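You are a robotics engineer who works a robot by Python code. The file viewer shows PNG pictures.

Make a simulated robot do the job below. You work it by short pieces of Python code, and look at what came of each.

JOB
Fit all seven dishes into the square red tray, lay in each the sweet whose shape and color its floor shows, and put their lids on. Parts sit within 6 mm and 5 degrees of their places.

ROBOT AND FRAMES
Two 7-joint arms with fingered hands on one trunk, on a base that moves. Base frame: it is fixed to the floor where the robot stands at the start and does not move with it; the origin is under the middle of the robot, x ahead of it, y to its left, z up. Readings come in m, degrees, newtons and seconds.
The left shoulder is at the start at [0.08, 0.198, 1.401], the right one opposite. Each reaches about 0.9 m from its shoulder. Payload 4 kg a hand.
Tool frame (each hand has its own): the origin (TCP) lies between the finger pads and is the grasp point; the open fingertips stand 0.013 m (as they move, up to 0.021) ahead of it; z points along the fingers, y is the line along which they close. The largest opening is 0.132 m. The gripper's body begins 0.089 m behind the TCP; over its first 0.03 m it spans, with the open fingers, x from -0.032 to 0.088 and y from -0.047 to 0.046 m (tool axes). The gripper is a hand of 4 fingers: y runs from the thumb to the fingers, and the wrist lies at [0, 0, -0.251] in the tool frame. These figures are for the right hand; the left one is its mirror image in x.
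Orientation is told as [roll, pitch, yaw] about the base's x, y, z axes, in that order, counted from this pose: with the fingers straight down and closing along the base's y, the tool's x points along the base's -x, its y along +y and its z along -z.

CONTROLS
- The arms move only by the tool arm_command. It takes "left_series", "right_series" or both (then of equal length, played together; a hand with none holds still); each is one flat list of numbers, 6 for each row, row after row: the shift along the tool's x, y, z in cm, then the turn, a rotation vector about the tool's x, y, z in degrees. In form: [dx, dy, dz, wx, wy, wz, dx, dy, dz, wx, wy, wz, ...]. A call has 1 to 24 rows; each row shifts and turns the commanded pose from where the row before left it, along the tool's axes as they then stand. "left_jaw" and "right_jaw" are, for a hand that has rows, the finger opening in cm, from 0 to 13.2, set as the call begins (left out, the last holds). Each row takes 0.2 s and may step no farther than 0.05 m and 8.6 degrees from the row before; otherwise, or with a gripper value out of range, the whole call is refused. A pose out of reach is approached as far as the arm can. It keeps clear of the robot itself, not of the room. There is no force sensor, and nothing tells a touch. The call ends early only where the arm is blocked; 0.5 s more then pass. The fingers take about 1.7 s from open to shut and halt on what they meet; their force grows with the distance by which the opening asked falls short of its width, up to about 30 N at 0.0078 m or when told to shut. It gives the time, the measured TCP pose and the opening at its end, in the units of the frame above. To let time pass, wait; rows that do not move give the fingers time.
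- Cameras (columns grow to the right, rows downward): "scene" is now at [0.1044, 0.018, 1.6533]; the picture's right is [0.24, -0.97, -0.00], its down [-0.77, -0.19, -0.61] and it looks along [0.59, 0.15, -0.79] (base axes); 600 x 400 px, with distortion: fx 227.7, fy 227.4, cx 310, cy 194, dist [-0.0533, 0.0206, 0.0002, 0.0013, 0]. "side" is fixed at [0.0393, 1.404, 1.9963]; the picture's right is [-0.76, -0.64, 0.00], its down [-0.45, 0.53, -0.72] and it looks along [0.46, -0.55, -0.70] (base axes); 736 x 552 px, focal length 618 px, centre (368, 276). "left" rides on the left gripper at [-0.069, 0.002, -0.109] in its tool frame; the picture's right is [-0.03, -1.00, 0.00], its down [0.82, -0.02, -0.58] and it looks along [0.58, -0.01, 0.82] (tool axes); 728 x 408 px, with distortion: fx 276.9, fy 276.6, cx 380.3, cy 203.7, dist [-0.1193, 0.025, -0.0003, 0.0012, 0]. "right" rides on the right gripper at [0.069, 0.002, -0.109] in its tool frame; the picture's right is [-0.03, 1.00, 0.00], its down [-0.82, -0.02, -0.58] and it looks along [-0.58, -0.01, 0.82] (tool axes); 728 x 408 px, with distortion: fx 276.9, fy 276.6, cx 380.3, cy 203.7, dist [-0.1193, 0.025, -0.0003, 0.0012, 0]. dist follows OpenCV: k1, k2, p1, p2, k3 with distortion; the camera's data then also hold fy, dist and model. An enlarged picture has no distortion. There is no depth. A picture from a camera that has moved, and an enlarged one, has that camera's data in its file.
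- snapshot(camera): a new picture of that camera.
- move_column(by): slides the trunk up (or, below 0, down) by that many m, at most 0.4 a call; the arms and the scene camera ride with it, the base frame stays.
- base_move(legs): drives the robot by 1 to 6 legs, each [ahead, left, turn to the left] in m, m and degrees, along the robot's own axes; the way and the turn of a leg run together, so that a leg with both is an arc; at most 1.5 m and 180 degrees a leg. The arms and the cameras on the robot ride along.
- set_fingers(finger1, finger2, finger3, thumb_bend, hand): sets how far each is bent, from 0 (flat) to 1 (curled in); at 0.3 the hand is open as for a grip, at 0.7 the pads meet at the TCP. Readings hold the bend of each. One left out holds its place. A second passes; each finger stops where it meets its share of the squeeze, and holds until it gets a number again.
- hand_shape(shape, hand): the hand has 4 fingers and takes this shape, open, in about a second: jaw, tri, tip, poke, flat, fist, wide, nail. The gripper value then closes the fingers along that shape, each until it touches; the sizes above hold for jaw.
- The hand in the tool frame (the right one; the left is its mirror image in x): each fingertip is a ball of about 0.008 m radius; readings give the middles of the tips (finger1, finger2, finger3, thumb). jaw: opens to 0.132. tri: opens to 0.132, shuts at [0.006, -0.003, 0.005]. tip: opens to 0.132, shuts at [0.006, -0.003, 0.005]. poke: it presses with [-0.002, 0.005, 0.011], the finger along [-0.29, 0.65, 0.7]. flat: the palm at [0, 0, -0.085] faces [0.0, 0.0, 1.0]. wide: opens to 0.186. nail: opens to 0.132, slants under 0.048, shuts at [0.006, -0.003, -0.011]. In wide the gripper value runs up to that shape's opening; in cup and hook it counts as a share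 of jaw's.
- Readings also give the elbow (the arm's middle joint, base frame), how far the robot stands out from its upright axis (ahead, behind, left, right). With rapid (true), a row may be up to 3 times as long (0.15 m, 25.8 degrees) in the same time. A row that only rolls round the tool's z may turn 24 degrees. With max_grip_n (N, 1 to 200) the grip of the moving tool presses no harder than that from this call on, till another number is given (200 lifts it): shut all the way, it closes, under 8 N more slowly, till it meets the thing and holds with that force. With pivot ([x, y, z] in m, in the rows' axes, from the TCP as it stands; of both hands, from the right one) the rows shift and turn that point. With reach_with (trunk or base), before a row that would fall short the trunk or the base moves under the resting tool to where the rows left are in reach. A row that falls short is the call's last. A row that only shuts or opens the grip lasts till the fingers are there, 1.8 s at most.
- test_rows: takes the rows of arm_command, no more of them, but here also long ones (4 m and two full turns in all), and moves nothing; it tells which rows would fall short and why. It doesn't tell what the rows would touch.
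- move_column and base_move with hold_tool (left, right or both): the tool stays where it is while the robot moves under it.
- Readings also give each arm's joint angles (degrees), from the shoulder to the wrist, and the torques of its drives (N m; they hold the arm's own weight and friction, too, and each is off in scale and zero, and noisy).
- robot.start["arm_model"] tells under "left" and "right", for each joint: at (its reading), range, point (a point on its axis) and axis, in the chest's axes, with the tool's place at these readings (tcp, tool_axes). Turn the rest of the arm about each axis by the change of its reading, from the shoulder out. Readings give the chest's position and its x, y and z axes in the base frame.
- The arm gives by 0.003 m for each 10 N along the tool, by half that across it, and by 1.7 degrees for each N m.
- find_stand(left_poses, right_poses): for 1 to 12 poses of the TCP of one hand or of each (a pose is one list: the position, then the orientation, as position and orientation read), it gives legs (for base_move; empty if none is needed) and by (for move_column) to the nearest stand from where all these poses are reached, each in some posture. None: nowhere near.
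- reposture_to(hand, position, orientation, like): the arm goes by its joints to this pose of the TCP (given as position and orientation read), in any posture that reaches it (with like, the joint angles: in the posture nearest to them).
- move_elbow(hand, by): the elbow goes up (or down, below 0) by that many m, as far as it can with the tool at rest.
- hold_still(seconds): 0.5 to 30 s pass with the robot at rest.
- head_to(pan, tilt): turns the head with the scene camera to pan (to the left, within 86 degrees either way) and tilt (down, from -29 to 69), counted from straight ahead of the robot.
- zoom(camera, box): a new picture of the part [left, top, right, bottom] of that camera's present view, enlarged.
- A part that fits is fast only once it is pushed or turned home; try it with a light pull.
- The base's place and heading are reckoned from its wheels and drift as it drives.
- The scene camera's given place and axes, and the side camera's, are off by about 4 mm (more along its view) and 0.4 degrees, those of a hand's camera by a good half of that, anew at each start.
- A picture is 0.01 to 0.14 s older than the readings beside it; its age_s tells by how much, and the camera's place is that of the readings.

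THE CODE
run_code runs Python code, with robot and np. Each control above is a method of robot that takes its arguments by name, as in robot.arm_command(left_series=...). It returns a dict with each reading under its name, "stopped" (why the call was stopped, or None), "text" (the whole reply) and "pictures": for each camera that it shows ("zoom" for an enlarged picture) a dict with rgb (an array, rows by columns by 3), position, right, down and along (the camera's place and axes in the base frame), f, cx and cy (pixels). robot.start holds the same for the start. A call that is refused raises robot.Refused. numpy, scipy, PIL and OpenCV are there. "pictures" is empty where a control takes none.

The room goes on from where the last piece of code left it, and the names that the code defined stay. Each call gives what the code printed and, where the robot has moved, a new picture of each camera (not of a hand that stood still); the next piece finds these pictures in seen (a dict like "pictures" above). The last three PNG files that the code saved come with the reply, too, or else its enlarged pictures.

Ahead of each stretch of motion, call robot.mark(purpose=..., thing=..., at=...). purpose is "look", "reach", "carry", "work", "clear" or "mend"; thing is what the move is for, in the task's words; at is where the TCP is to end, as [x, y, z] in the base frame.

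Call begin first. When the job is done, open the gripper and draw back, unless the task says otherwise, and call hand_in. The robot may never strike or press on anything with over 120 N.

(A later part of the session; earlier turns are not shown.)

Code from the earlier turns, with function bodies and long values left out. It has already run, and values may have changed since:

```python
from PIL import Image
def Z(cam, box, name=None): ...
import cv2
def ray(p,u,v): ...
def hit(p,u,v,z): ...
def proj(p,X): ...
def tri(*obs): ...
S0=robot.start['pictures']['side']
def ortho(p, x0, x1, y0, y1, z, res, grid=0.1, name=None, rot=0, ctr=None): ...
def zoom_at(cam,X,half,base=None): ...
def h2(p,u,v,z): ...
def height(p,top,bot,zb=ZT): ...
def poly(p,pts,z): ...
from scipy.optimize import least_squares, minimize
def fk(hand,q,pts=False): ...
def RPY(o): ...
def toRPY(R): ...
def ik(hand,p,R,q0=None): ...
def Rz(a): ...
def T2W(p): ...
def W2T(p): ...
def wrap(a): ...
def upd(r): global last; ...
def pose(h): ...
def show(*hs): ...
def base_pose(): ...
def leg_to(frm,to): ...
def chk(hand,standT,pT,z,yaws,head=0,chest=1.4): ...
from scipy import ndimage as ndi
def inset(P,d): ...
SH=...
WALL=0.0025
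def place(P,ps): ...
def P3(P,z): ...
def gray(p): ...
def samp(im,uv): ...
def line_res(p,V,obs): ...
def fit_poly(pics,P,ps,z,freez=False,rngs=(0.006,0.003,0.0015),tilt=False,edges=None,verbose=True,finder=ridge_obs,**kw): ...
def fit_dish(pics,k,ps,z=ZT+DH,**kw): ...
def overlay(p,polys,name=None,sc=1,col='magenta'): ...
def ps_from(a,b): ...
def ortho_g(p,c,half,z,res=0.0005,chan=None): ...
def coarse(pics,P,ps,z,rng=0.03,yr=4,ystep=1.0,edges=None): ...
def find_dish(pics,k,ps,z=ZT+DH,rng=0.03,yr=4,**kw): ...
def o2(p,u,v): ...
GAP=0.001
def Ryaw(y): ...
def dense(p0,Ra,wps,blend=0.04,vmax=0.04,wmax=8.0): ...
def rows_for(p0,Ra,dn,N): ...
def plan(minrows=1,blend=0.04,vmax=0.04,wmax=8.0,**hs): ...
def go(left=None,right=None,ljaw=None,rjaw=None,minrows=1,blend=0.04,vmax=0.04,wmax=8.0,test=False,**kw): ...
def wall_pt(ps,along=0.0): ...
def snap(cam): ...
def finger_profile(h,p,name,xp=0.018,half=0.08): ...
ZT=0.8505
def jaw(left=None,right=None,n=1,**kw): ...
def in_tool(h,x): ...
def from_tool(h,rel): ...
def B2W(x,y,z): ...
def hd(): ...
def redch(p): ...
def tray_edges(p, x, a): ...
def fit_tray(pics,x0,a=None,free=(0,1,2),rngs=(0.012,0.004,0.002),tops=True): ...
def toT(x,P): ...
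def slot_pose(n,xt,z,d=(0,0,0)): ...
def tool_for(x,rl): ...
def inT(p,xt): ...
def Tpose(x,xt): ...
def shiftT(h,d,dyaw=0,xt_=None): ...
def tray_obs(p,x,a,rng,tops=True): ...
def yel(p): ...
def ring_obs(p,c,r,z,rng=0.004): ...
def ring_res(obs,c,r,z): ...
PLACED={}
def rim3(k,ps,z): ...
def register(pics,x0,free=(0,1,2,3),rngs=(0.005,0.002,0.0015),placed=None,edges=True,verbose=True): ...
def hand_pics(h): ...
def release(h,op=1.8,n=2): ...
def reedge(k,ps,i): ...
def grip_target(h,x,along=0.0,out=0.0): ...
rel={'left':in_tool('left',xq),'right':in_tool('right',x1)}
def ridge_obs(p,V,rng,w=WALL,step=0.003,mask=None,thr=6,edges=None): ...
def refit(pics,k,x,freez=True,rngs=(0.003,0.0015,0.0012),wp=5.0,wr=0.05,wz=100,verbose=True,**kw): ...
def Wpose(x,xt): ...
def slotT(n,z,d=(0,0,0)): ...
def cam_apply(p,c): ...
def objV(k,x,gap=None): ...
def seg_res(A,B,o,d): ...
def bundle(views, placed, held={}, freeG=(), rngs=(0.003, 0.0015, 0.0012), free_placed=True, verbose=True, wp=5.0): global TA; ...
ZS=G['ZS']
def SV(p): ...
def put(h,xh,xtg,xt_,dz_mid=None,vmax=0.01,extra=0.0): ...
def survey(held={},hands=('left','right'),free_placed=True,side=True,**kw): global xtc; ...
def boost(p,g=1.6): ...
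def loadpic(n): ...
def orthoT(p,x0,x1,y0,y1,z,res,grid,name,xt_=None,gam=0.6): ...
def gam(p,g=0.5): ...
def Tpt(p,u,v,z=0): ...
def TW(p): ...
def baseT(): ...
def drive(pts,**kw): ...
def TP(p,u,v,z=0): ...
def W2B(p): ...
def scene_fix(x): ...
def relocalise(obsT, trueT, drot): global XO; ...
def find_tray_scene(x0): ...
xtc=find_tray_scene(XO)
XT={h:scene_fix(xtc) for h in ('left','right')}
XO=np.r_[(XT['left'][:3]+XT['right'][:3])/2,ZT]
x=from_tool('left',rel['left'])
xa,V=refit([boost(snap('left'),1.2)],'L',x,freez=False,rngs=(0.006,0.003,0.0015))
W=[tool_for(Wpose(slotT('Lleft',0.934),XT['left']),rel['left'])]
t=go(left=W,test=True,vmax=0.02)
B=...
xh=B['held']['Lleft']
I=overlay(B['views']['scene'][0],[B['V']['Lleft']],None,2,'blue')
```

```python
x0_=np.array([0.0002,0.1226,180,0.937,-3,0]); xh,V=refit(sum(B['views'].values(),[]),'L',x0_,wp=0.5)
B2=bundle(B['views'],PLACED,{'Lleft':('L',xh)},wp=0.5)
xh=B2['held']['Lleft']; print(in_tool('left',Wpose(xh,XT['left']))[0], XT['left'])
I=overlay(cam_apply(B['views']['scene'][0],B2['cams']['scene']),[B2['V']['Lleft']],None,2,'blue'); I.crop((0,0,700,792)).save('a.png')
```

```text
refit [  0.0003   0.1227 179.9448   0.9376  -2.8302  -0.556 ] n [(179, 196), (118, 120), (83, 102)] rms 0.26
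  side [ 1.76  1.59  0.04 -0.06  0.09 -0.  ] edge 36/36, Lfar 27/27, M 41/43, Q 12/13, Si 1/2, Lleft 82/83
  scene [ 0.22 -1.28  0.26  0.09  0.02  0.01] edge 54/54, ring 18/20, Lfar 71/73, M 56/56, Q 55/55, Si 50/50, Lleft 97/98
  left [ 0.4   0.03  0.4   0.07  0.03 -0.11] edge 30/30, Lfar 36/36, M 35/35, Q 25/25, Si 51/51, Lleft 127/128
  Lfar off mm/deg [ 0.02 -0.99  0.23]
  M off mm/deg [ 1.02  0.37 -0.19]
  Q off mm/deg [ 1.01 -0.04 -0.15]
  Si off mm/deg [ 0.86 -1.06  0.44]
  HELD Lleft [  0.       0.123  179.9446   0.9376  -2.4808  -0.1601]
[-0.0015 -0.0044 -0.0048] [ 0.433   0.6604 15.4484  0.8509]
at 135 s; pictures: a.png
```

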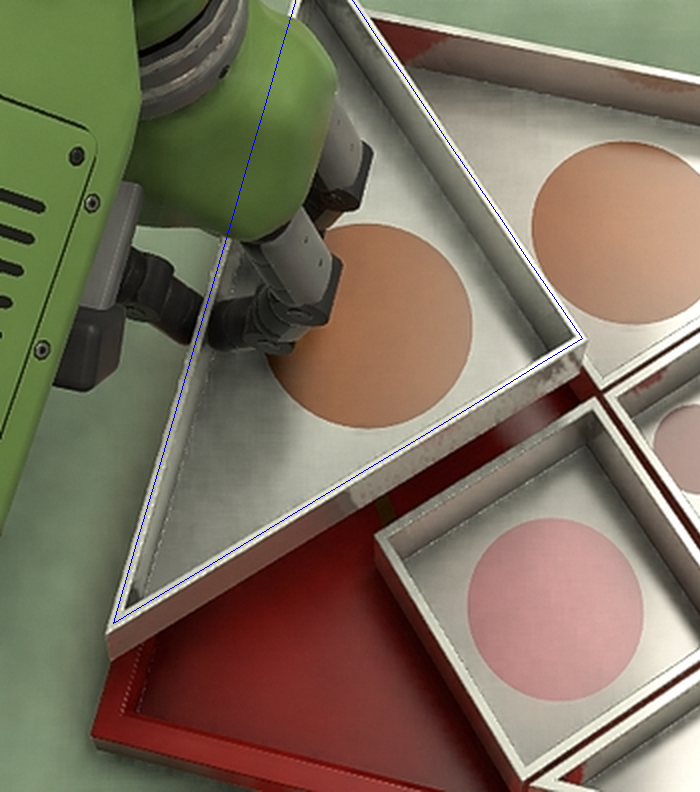

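```python
PLACED.update(B2['placed'])
r=put('left',xh,slotT('Lleft',ZS,(0.0003,-0.0002,0)),XT['left'])
B=survey({'Lleft':('L','left')},hands=('left',),wp=1.0,rngs=(0.003,0.002,0.0015,0.0012))
I=overlay(B['views']['scene'][0],list(B['V'].values()),'a.png',2,'blue')
```

```text
left 7 rows; at [0.4036 0.7726 0.8866] [7.3, 0.1, -164.8] err mm [-0.6  1.   0.9] deg [0.13 0.22 0.13] gap 0.0011 q [-3, -27, 42, 88, 141, 129, 50]
dtorque [ 0.1 -0.3 -0.4  0.5  0.1  0.   0.1]
  side [-0.42  1.41 -2.79 -0.09 -0.07 -0.03] edge 57/57, Lfar 39/42, M 68/70, Q 1/4, Si 4/5, Lleft 71/72
  scene [ 2.43 -4.89 -9.04  0.19 -0.09  0.28] edge 85/85, ring 17/20, Lfar 108/108, M 56/56, Q 68/68, Si 47/47, Lleft 109/109
  left [ 1.38  0.39 -1.27 -0.29 -0.04 -0.45] edge 17/18, Lfar 53/53, Q 40/40, Si 52/52, Lleft 123/125
  Lfar off mm/deg [-0.05 -1.22  0.18]
  M off mm/deg [ 0.72  0.33 -0.19]
  Q off mm/deg [ 0.77 -0.11 -0.19]
  Si off mm/deg [ 0.66 -1.08  0.45]
  HELD Lleft [   0.0007    0.1197 -179.8251    0.8906   -0.0766   -0.1347]
at 137 s; pictures: scene, left, side, a.png
```

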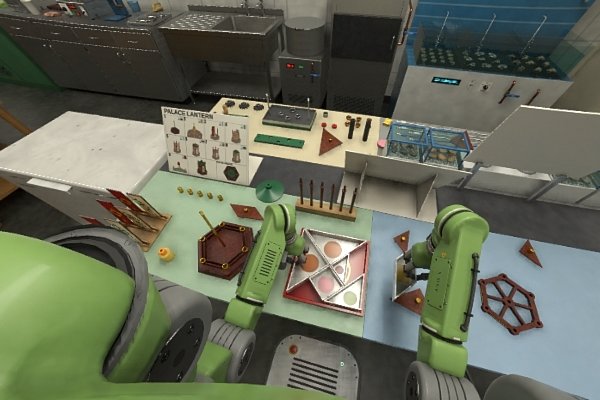

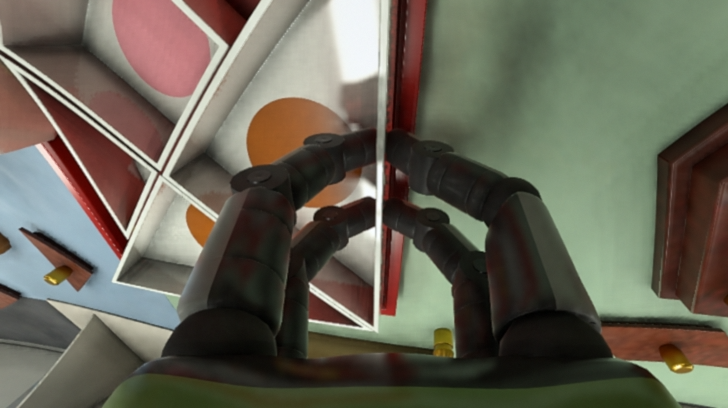

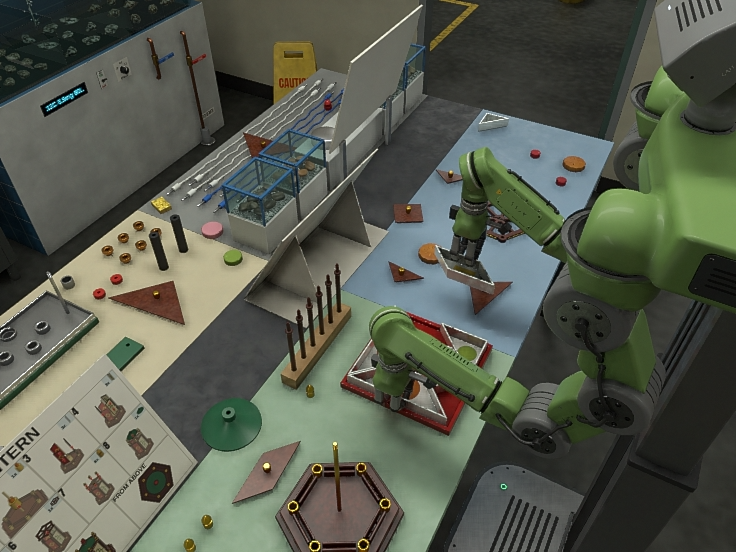

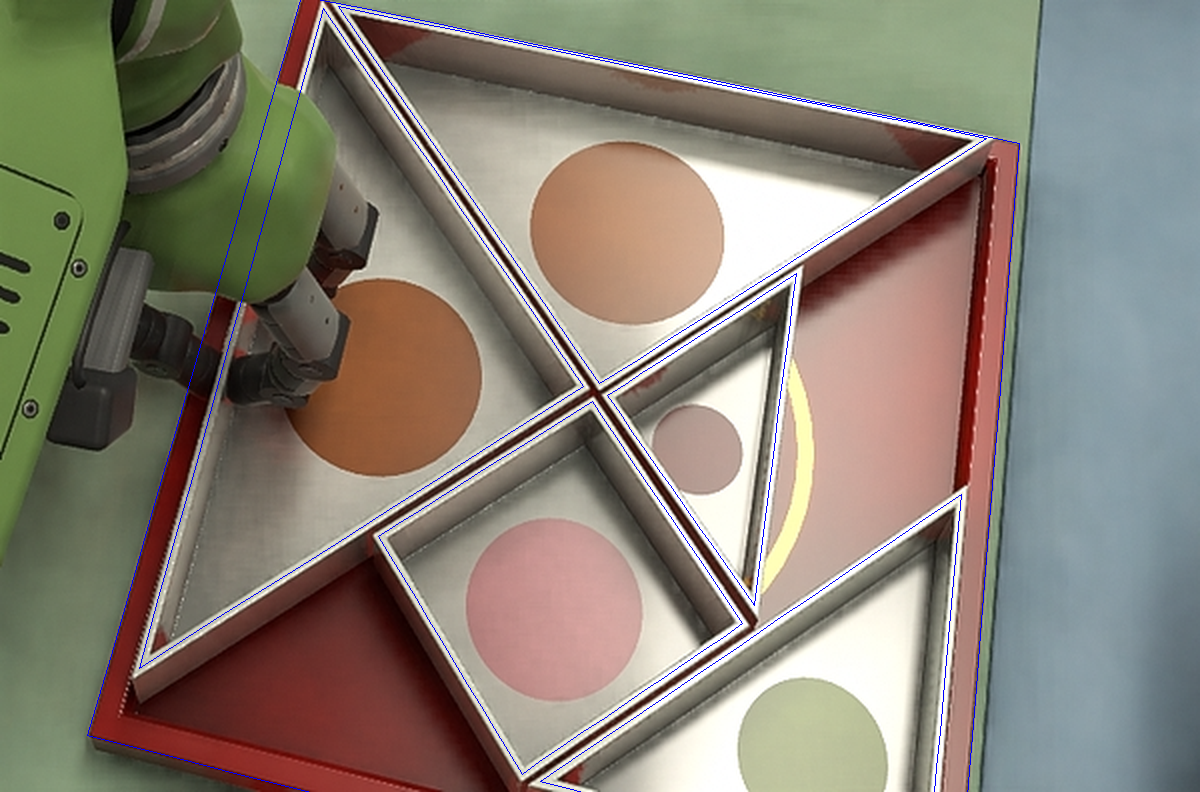

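```python
PLACED.update(B['placed']); xx=B['held']['Lleft'][:3].copy(); xx[2]=180+wrap(xx[2]-180); PLACED['Lleft']=('L',xx)
robot.mark(purpose='clear',thing='large triangle dish',at=list(B2W(0.33,0.22,1.02)))
release('left',1.6)
x=from_tool('right',rel['right']); xa,V=refit([boost(snap('right'),1.4)],'P',x,freez=False,rngs=(0.004,0.003,0.0015)); rel['right']=in_tool('right',xa)
XT['right']=np.r_[XT['left'][:2]+[0.0,0.001],XT['left'][2],0.852]
pl_,Rl=pose('left')
WL=[(pl_+[0,0.001,0.05],Rl,0.03),(B2W(0.33,0.22,1.02),Ryaw(hd()+180))]
W2=tool_for(Wpose(slotT('P',0.935),XT['right']),rel['right']); WR=[(W2[0]+[0,-0.01,0.025],W2[1],0.025),W2+(0.015,)]
t=go(left=WL,right=WR,test=True)
if 'every row' in t['text']:
    robot.mark(purpose='carry',thing='parallelogram dish',at=list(W2[0]-[0,0,0.046]))
    r=go(left=WL,right=WR)
    B=survey({'P':('P','right')},hands=('right',),wp=1.0,side=False,rngs=(0.003,0.002,0.0015,0.0012))
    I=overlay(B['views']['scene'][0],list(B['V'].values()),'a.png',2,'blue')
```

```text
released 0.0163
refit [ 0.5206  0.4236 14.3947  1.0006 -1.3806 -0.1469] n [(30, 30), (12, 14), (22, 22), (15, 15)] rms 0.25
10 rows; every row is in reach
left fingertips at the last pose, as now bent (base frame): [[0.317, 0.809, 1.014], [0.352, 0.818, 1.014], [0.344, 0.849, 1.014], [0.308, 0.84, 1.014]]
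right fingertips at the last pose, as now bent (base frame): [[0.478, 0.557, 0.933], [0.513, 0.566, 0.932], [0.516, 0.554, 0.932], [0.481, 0.545, 0.932]]
left 10 rows; at [0.3306 0.829  1.0189] [0.1, 0.2, -165.6] err mm [-0.3 -0.2 -1.1] deg [-0.05 -0.22  0.15] gap 0.0163 q [5, -54, 77, 93, 114, 156, 18]
right 10 rows; at [0.4962 0.5564 0.9356] [1.0, 0.4, 14.1] err mm [-1.2  2.8  0.7] deg [-0.16 -0.1  -0.2 ] gap 0.002 q [-17, -18, 48, 79, 127, 141, 53]
  scene [ 3.02 -3.03 -8.39  0.24 -0.01  0.01] edge 94/94, Lfar 92/93, M 54/55, Q 68/68, Si 37/37, Lleft 128/128, P 51/52
  right [ 0.28  0.14  0.04 -0.03  0.11 -0.06] edge 54/54, ring 0/1, Lfar 47/47, M 25/26, Q 23/23, Si 23/33, Lleft 63/64, P 91/91
  Lfar off mm/deg [ 0.12 -1.28  0.17]
  M off mm/deg [ 1.12  0.14 -0.19]
  Q off mm/deg [ 1.07 -0.22 -0.16]
  Si off mm/deg [ 0.94 -1.1   0.49]
  Lleft off mm/deg [ 0.67 -0.44  0.18]
  HELD P [ 0.0589 -0.1169 -0.6674  0.9352 -1.9409 -0.1207]
at 142 s; pictures: scene, right, left, side, a.png
```

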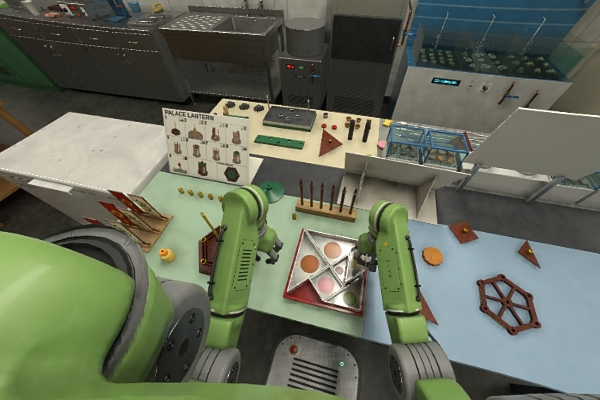

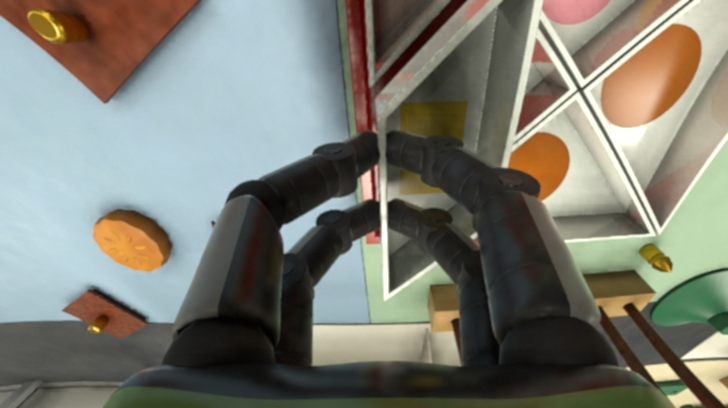

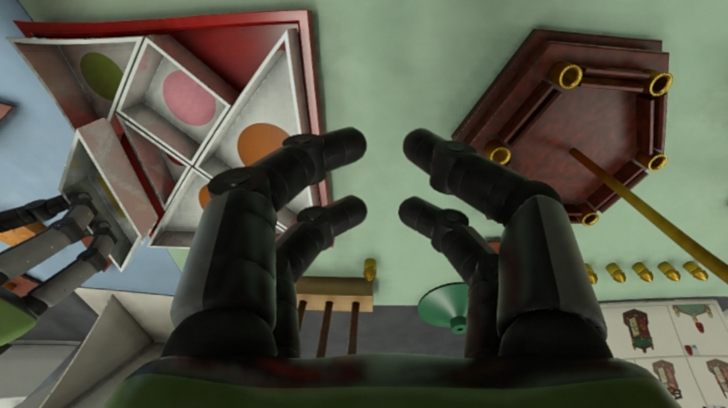

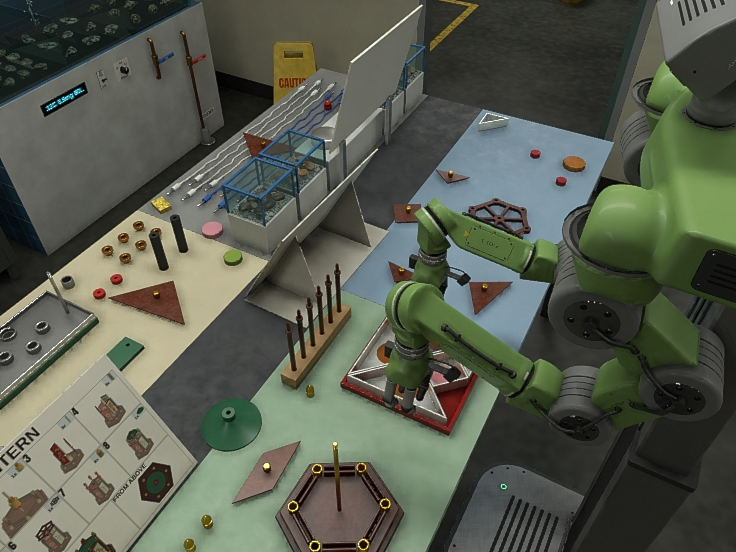

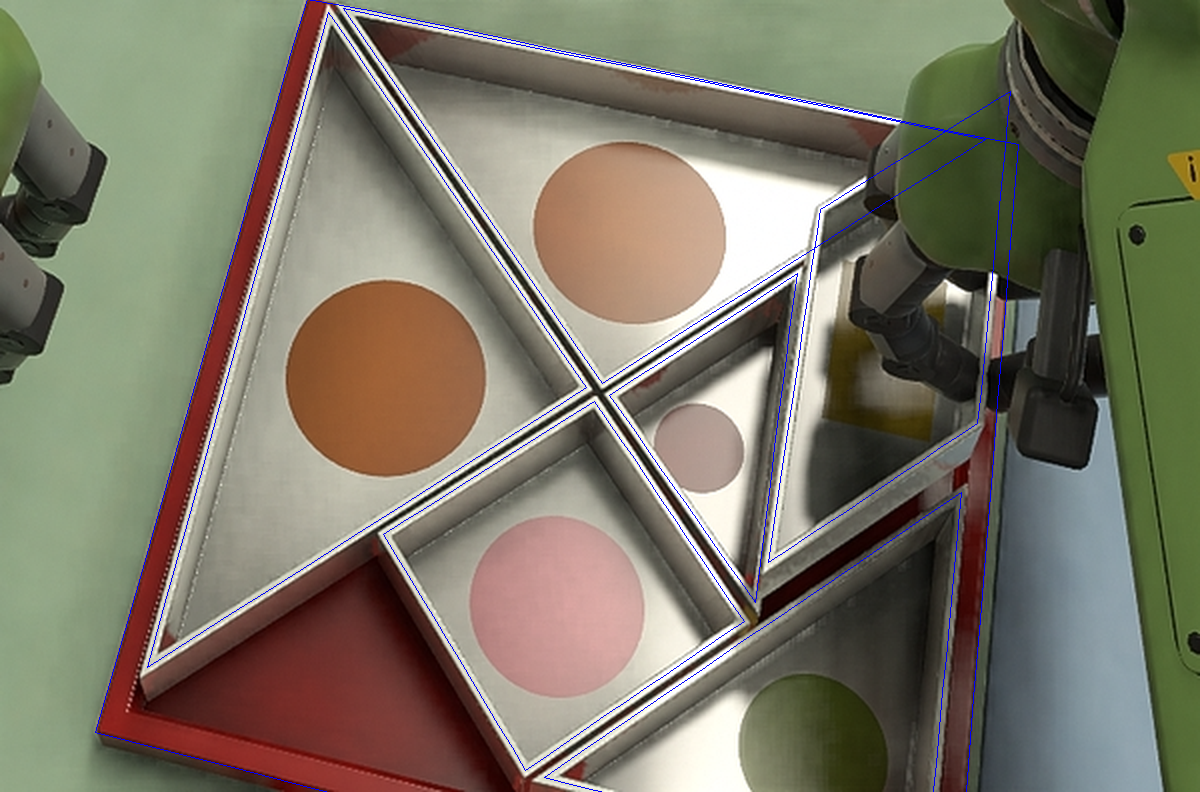

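```python
pl=[Z('left',[0,0,340,190]),Z('left',[0,100,340,290])]; XT['left']=register(pl,XT['left'])
vw=dict(B['views']); vw['left']=[inT(p,XT['left']) for p in pl]
B2=bundle(vw,PLACED,{'P':('P',B['held']['P'])},wp=1.0,rngs=(0.003,0.002,0.0015,0.0012))
xh=B2['held']['P']
if np.abs(xh-B['held']['P'])[[0,1,3]].max()<0.001:
    PLACED.update(B2['placed'])
    r=put('right',xh,slotT('P',ZS,(0.0003,-0.0004,0.1)),XT['right'])
    B=survey({'P':('P','right')},hands=('right',),wp=1.0,side=False)
    I=overlay(B['views']['scene'][0],list(B['V'].values()),'a.png',2,'blue')
```

```text
reg [ 0.4322  0.6601 15.0733  0.851 ] {'edge': (43, 49), 'ring': (0, 0), 'Lfar': (53, 59), 'M': (69, 80), 'Q': (107, 107), 'Si': (64, 64), 'Lleft': (112, 112)}
  scene [ 0.03 -0.64  0.13  0.05  0.02 -0.02] edge 94/94, Lfar 92/92, M 54/55, Q 68/68, Si 35/36, Lleft 128/128, P 50/50
  right [-0.49  0.14  0.13 -0.05 -0.07 -0.06] edge 56/56, ring 0/1, Lfar 47/47, M 26/26, Q 23/23, Si 23/30, Lleft 63/64, P 91/91
  left [ 1.2   0.59 -1.25 -0.27  0.18 -0.05] edge 50/50, Lfar 56/56, M 81/81, Q 107/107, Si 63/63, Lleft 110/112, P 93/94
  Lfar off mm/deg [-0.04 -1.34  0.14]
  M off mm/deg [ 0.76  0.21 -0.24]
  Q off mm/deg [ 0.94 -0.2  -0.19]
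  Si off mm/deg [ 0.72 -1.2   0.45]
  Lleft off mm/deg [ 0.59 -0.42  0.14]
  HELD P [ 0.0586 -0.117  -0.7386  0.9355 -1.8526 -0.1779]
right 6 rows; at [0.4996 0.5524 0.8892] [3.0, 0.5, 15.0] err mm [ 0.9 -0.9 -0.4] deg [ 0.16 -0.04  0.04] gap 0.002 q [-15, -15, 39, 80, 137, 129, 59]
dtorque [ 0.4 -0.3 -0.6  0.7  0.3 -0.1  0.1]
  scene [ 2.72 -1.36 -8.14  0.15 -0.01 -0.06] edge 83/83, Lfar 95/95, M 56/56, Q 68/68, Si 50/50, Lleft 128/128, P 53/54
  right [-0.1   0.49  0.28 -0.17  0.03 -0.05] edge 27/27, Lfar 55/56, M 27/27, Q 18/18, Si 49/49, Lleft 28/28, P 92/92
  Lfar off mm/deg [ 0.09 -1.25  0.18]
  M off mm/deg [ 0.79  0.23 -0.26]
  Q off mm/deg [ 0.93 -0.2  -0.17]
  Si off mm/deg [ 0.84 -1.24  0.49]
  Lleft off mm/deg [ 0.6  -0.46  0.14]
  HELD P [ 0.0599 -0.1206  0.0866  0.8898 -0.244   0.0145]
at 143 s; pictures: scene, right, side, a.png
```

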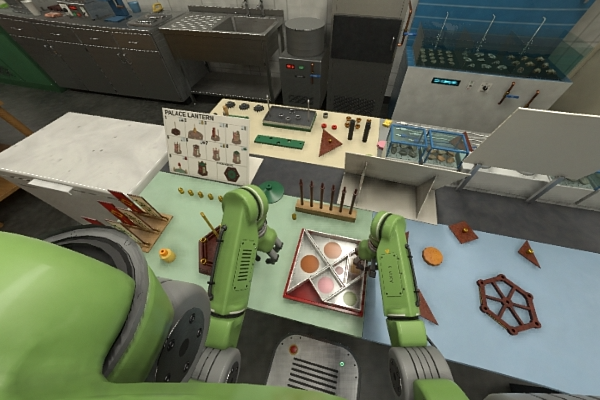

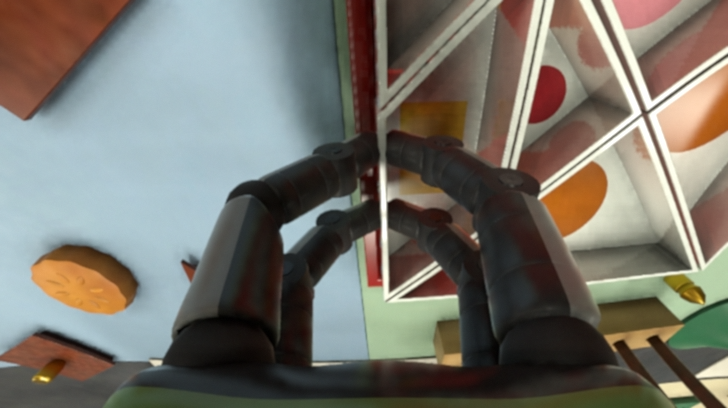

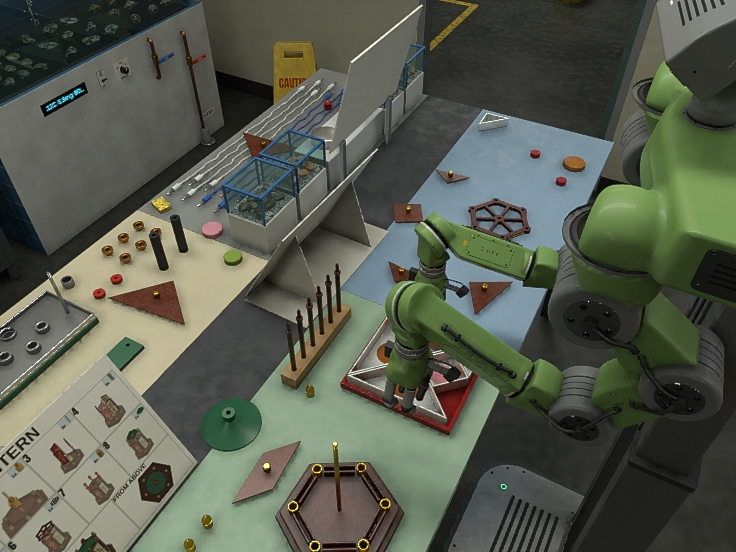

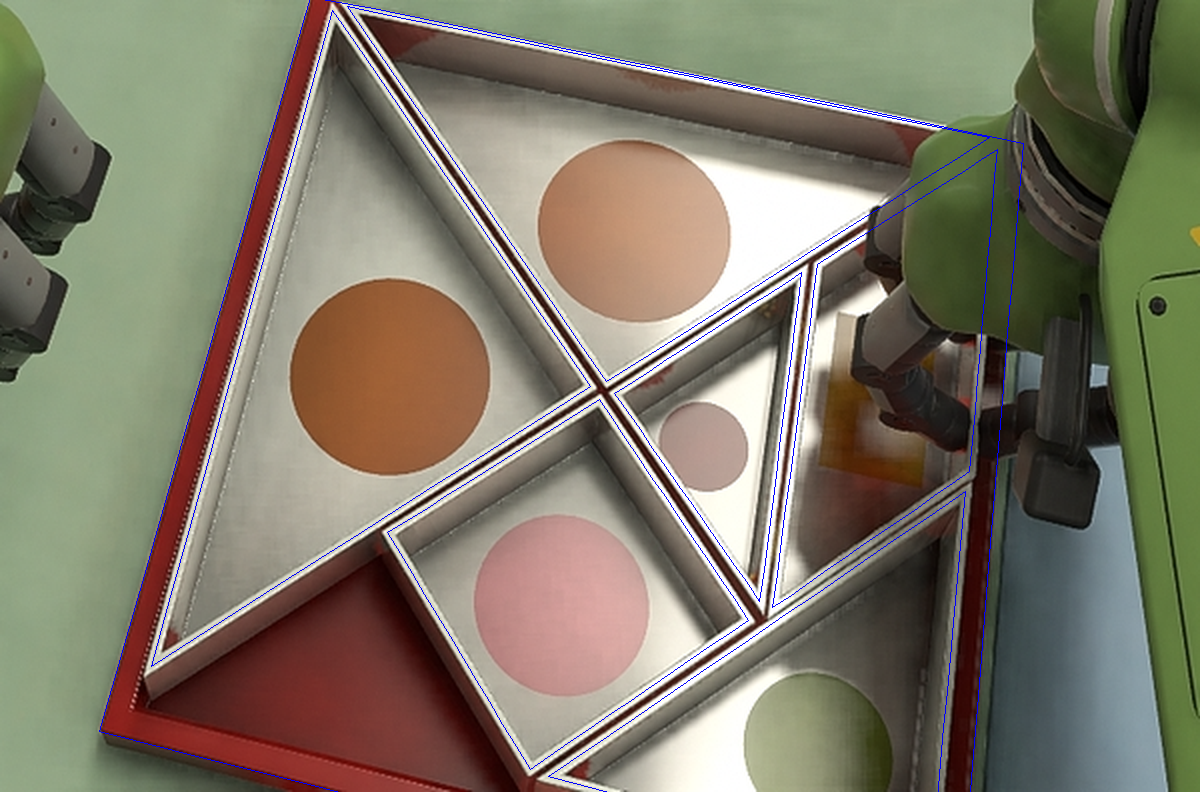

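```python
PLACED.update(B['placed']); PLACED['P']=('P',B['held']['P'][:3])
robot.mark(purpose='clear',thing='parallelogram dish',at=list(B2W(0.42,-0.21,1.0)))
release('right',1.4)
pr_,Rr=pose('right')
r=go(right=[(pr_+[0,0,0.05],Rr,0.03),(B2W(0.42,-0.21,1.0),Ryaw(hd()+46))])
B=survey(hands=('left',),side=False); PLACED.update(B['placed'])
ps_=B['views']['scene'][0]; pl_views=B['views']['left']
ortho(ps_,-0.14,0.14,-0.14,0.14,ZS-0.031,0.0003,0.02,'a.png'); ortho(pl_views[0],-0.14,0.14,-0.14,0.14,ZS-0.031,0.0003,0.02,'b.png');
```

```text
released 0.0136
right 10 rows; at [0.5229 0.4356 0.9999] [-0.1, 0.1, 60.6] err mm [ 0.3 -0.2 -0.1] deg [-0.14 -0.04  0.35] gap 0.0137 q [2, -34, 76, 70, 119, 149, -19]
  scene [ 2.72 -2.61 -8.83  0.24 -0.03 -0.05] edge 111/111, Lfar 108/108, M 56/56, Q 68/68, Si 49/50, Lleft 128/128, P 56/56
  left [ 1.03  0.56 -1.25 -0.19  0.1  -0.1 ] edge 40/42, Lfar 73/74, M 86/86, Q 81/81, Si 81/81, Lleft 90/90, P 67/67
  Lfar off mm/deg [-0.03 -1.29  0.15]
  M off mm/deg [ 0.7   0.4  -0.24]
  Q off mm/deg [ 0.95 -0.12 -0.24]
  Si off mm/deg [ 0.69 -1.19  0.43]
  Lleft off mm/deg [ 0.63 -0.38  0.12]
  P off mm/deg [ 0.12 -0.41  0.26]
at 147 s; pictures: scene, right, side, a.png, b.png
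```

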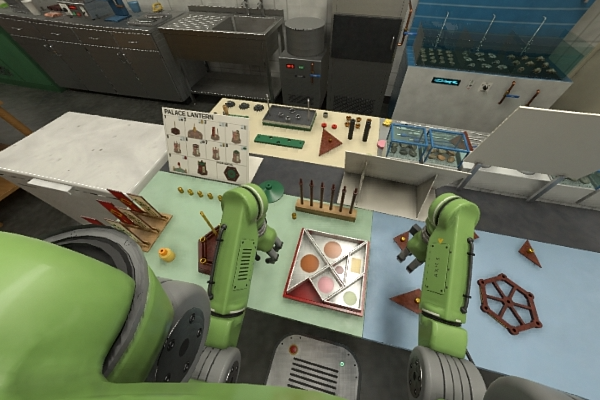

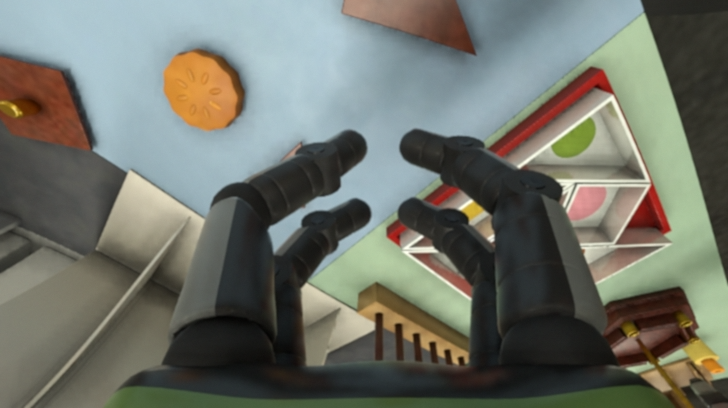

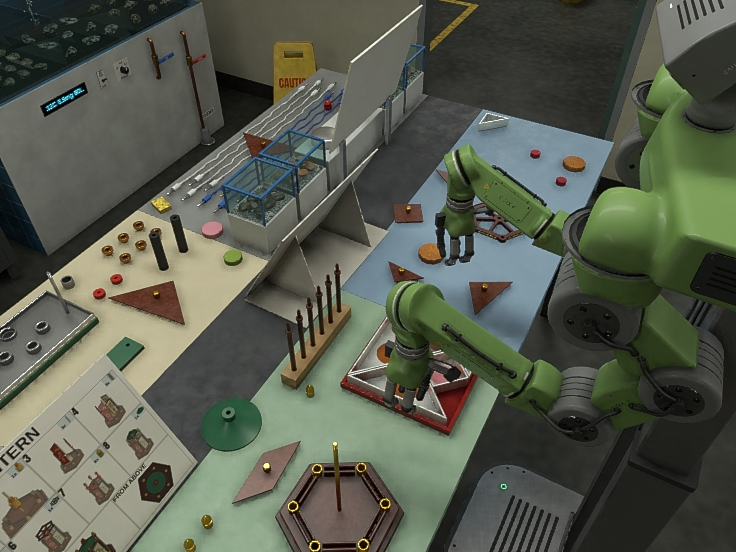

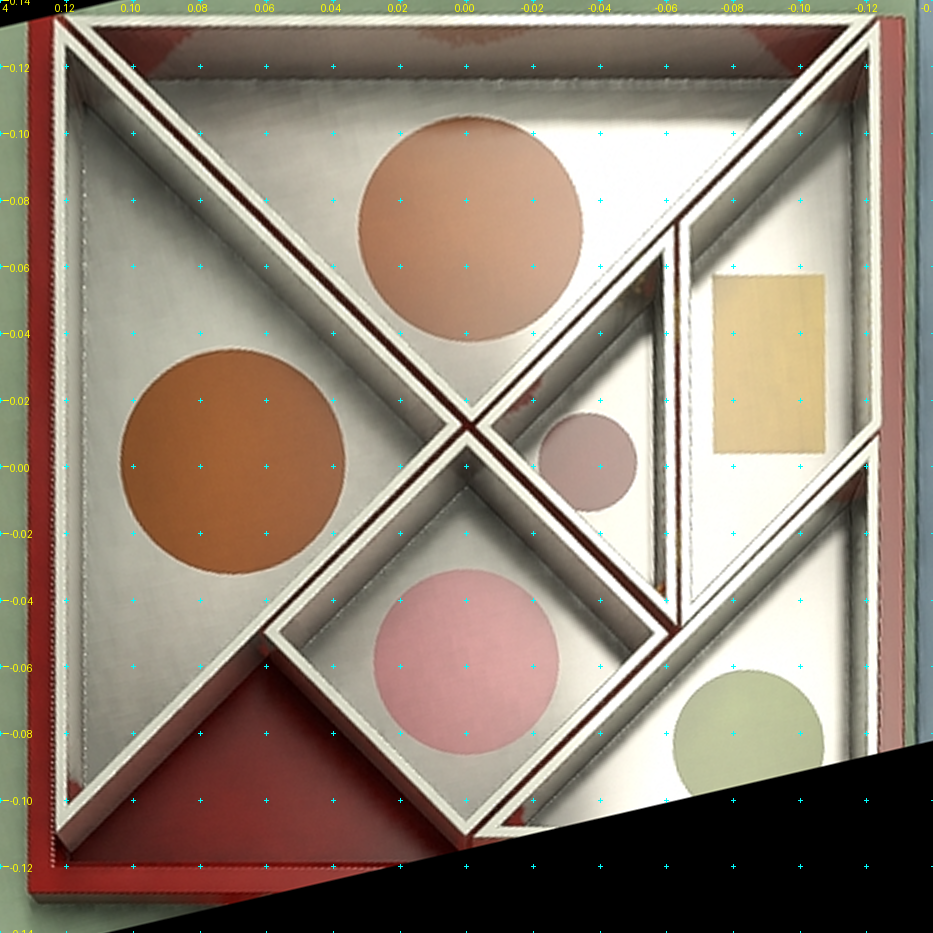

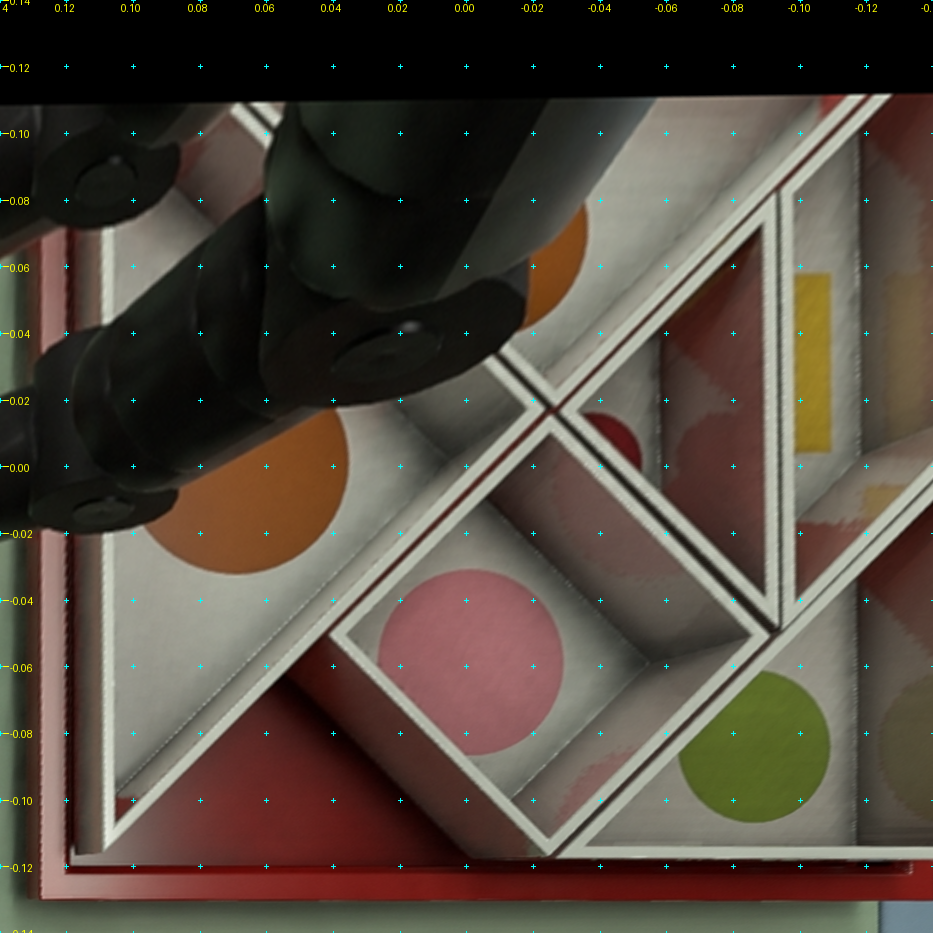

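```python
sa=Z('side',[140,180,263,272]); Image.fromarray(sa['rgb']).resize((1472,1104),Image.LANCZOS).save('a.png')
sb=Z('side',[500,120,623,212]); Image.fromarray(sb['rgb']).resize((1472,1104),Image.LANCZOS).save('b.png')
rm=Z('right',[130,30,290,150]); Image.fromarray(rm['rgb']).save('c.png')
```

```text
at 147 s; pictures: a.png, b.png, c.png
```

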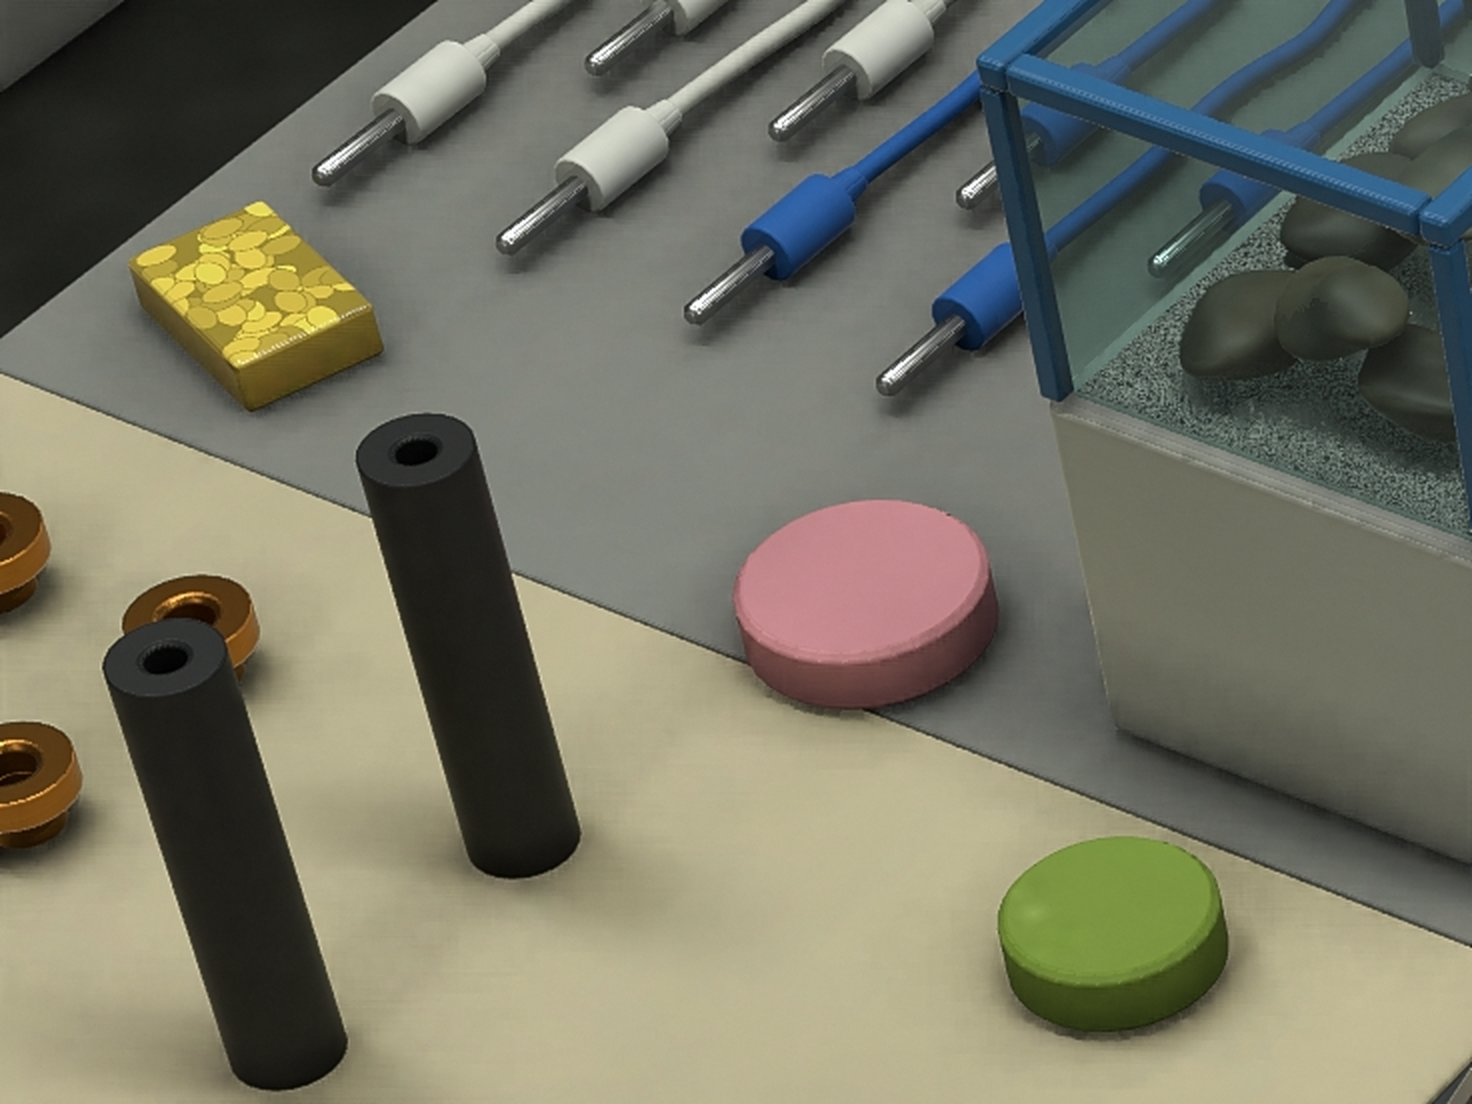

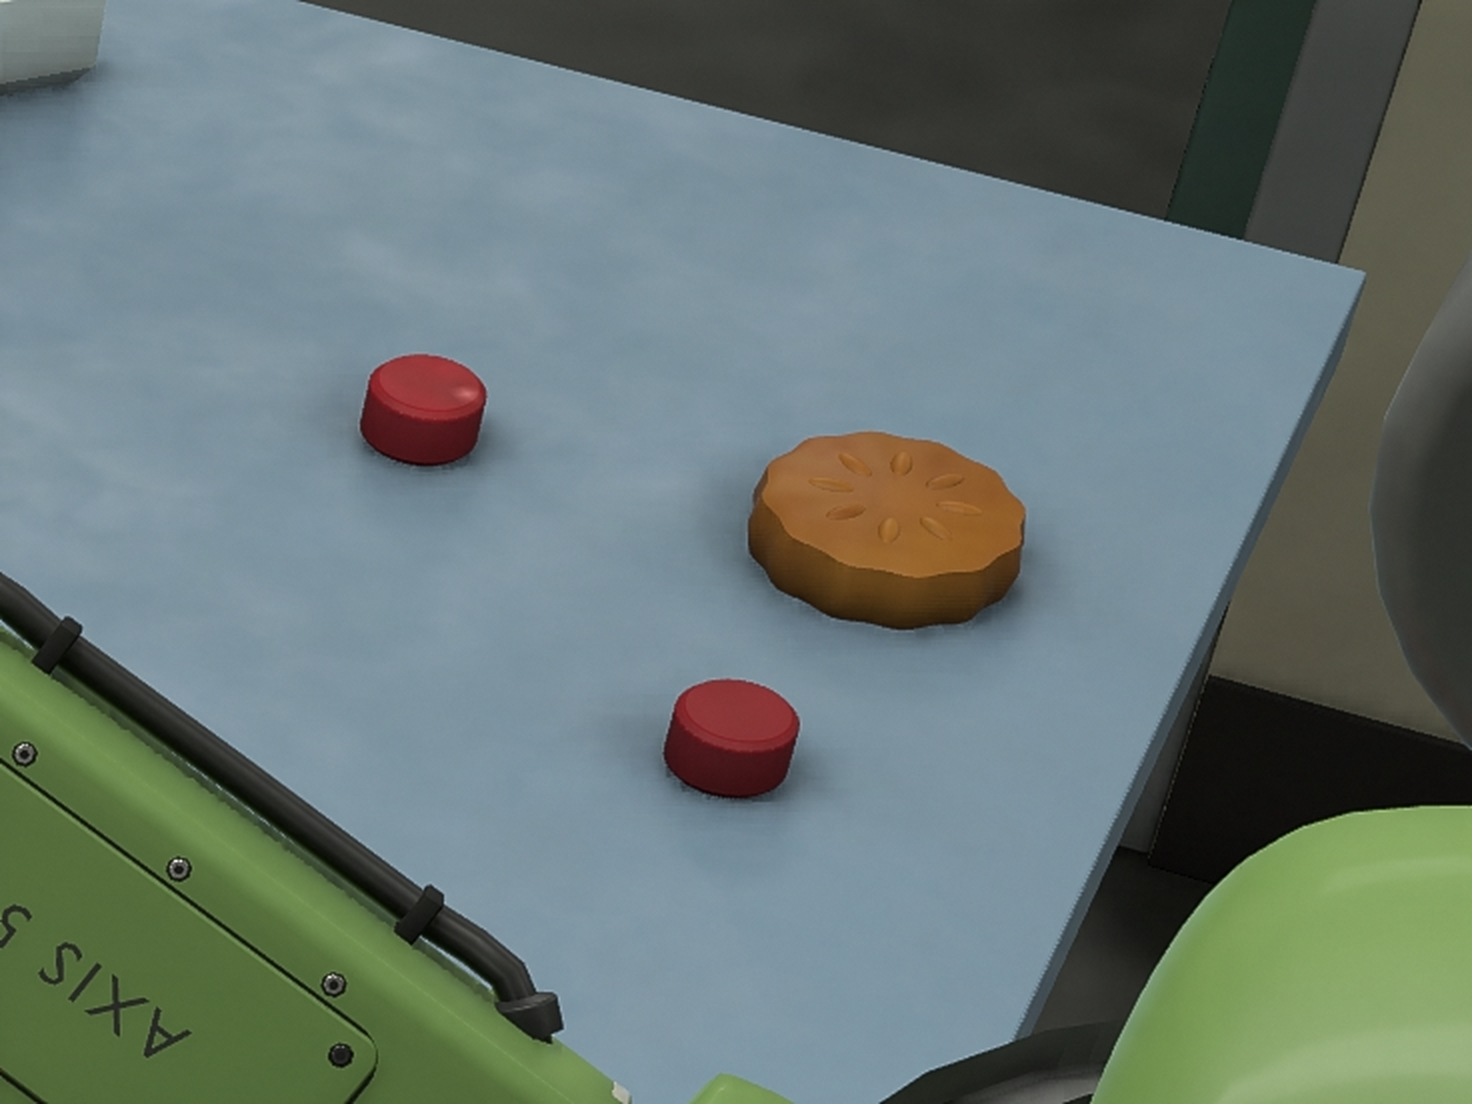

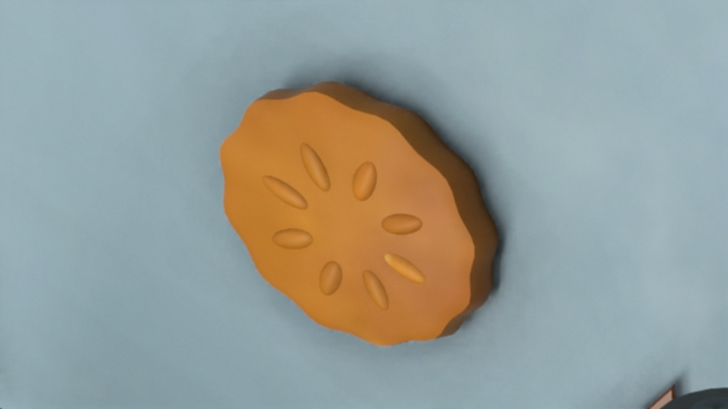

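```python
def colmask(p,kind):
    a=ndi.gaussian_filter(p['rgb'].astype(float),(0.6,0.6,0)); R_,G_,B_=a[...,0],a[...,1],a[...,2]; s=a.sum(2)+10
    if kind=='red': return ((R_-np.maximum(G_,B_))/s>0.13)&(R_>35)
    if kind=='orange': return ((R_-B_)/s>0.2)&(R_>45)&(G_>0.3*R_)
    if kind=='pink': return ((R_-G_)/s>0.075)&(R_>60)&(B_>0.85*G_)
    if kind=='green': return ((G_-B_)/s>0.2)&(G_>R_*1.08)&(G_>35)
    if kind=='yellow': return ((np.minimum(R_,G_*1.2)-B_)/s>0.22)&(R_>50)
def outline(p,kind,X,rad,dark=55):
    m=colmask(p,kind); m=ndi.binary_fill_holes(ndi.binary_opening(m,iterations=1)); lab,n=ndi.label(m); H,W=m.shape
    c=proj(p,X)[0]; best=None
    keep=np.zeros_like(m)
    for i in range(1,n+1):
        yy,xx=np.nonzero(lab==i)
        if len(yy)<60: continue
        if np.linalg.norm(hit(p,xx.mean(),yy.mean(),X[2])[:2]-np.array(X[:2]))<rad: keep|=lab==i
    cs,_=cv2.findContours(keep.astype(np.uint8),cv2.RETR_EXTERNAL,cv2.CHAIN_APPROX_NONE); pts=[]
    sm=ndi.gaussian_filter(keep.astype(float),2); gy,gx=np.gradient(sm); g=gray(p)
    for cnt in cs:
        for u,v in cnt[::3,0]:
            if u<8 or v<8 or u>W-9 or v>H-9: continue
            n_=-np.array([gx[v,u],gy[v,u]]); n_/=np.linalg.norm(n_)+1e-9
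            if dark and g[int(v+n_[1]*7),int(u+n_[0]*7)]<dark: continue
            pts.append(np.array([u,v])+0.5*n_)
    return np.array(pts)
def rays(p,pts):
    return np.array([ray(p,*q)[1] for q in pts])
def cyl_res(o,Dd,c,r,z0,z1):
    A=(o+Dd*((z0-o[2])/Dd[:,2])[:,None])[:,:2]-c; Bq=(o+Dd*((z1-o[2])/Dd[:,2])[:,None])[:,:2]-c
    e=Bq-A; t=np.clip(-(A*e).sum(1)/((e*e).sum(1)+1e-12),0,1); return np.linalg.norm(A+t[:,None]*e,axis=1)-r
def fit_cyl(pics,kind,c,r,z0,h,free='xy',rad=0.04,verbose=True,dark=55):
    X=np.r_[c[:2],z0+h]; O=[]
    for p in pics:
        pts=outline(p,kind,X,rad,dark)
        if len(pts): O.append((p['position'],rays(p,pts)))
    x=np.array([c[0],c[1],r,z0,h],float); idx=[i for i,k in enumerate('xyrzh') if k in free]
    def f(y):
        xx=x.copy();xx[idx]=y; return np.concatenate([cyl_res(o,d,xx[:2],xx[2],xx[3]+0.0005,xx[3]+xx[4]-0.001) for o,d in O])*1000
    for fs in (4,1.5,0.6): x[idx]=least_squares(f,x[idx],loss='cauchy',f_scale=fs,x_scale=0.001).x
    rr=f(x[idx])
    if verbose: print(kind,x.round(4),'inl %d/%d'%((abs(rr)<1).sum(),len(rr)))
    return x
qa,qb=SV(sa),SV(sb); SW={}
for nm,q,uv,kind,r in (('pink',qa,(862,585),'pink',0.03),('green',qa,(1110,912),'green',0.025),('red1',qb,(427,385),'red',0.016),('red2',qb,(735,712),'red',0.016),('moon1',qb,(892,503),'orange',0.036)):
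    SW[nm]=fit_cyl([q],kind,h2(q,*uv,0.866),r,0.85,0.016,'xyrh',dark=0)
Y4=poly(qa,[(130,262),(236,367),(372,308),(263,201)],0.865); print(height(qa,(236,367),(250,410),0.85))
q=SV(zoom_at('side',[0.73,0.32,0.86],61,S0)); 
print('S2',find_dish([SV(Z('side',[440,85,563,177]))],'S',(0.205,-1.05,-133.5),z=0.885,rng=0.03)[0])
```

```text
pink [ 0.7156 -0.1595  0.0296  0.85    0.0158] inl 106/114
green [ 0.5935 -0.0941  0.0244  0.85    0.0157] inl 102/102
red [ 0.0263 -0.9691  0.0154  0.85    0.0165] inl 58/58
red [-0.0901 -0.8588  0.0154  0.85    0.016 ] inl 61/61
orange [-0.1005 -0.9736  0.0345  0.85    0.0154] inl 104/115
[[0.9516, -0.171], [0.8999, -0.1514], [0.8864, -0.1851], [0.9396, -0.2057]] len [0.0553 0.0363 0.057  0.0367] ang [np.float64(159.2), np.float64(-111.8), np.float64(-21.2), np.float64(70.9)]
0.013438014522987873
fit [   0.2038   -1.0574 -133.3459    0.885     0.        0.    ] n [32, 22, 22] med [-0.24, -0.22, -0.07] w 0.0029
S2 [   0.2038   -1.0574 -133.3459    0.885     0.        0.    ]
at 147 s; pictures: 315_zoom.png, 316_zoom.png
```

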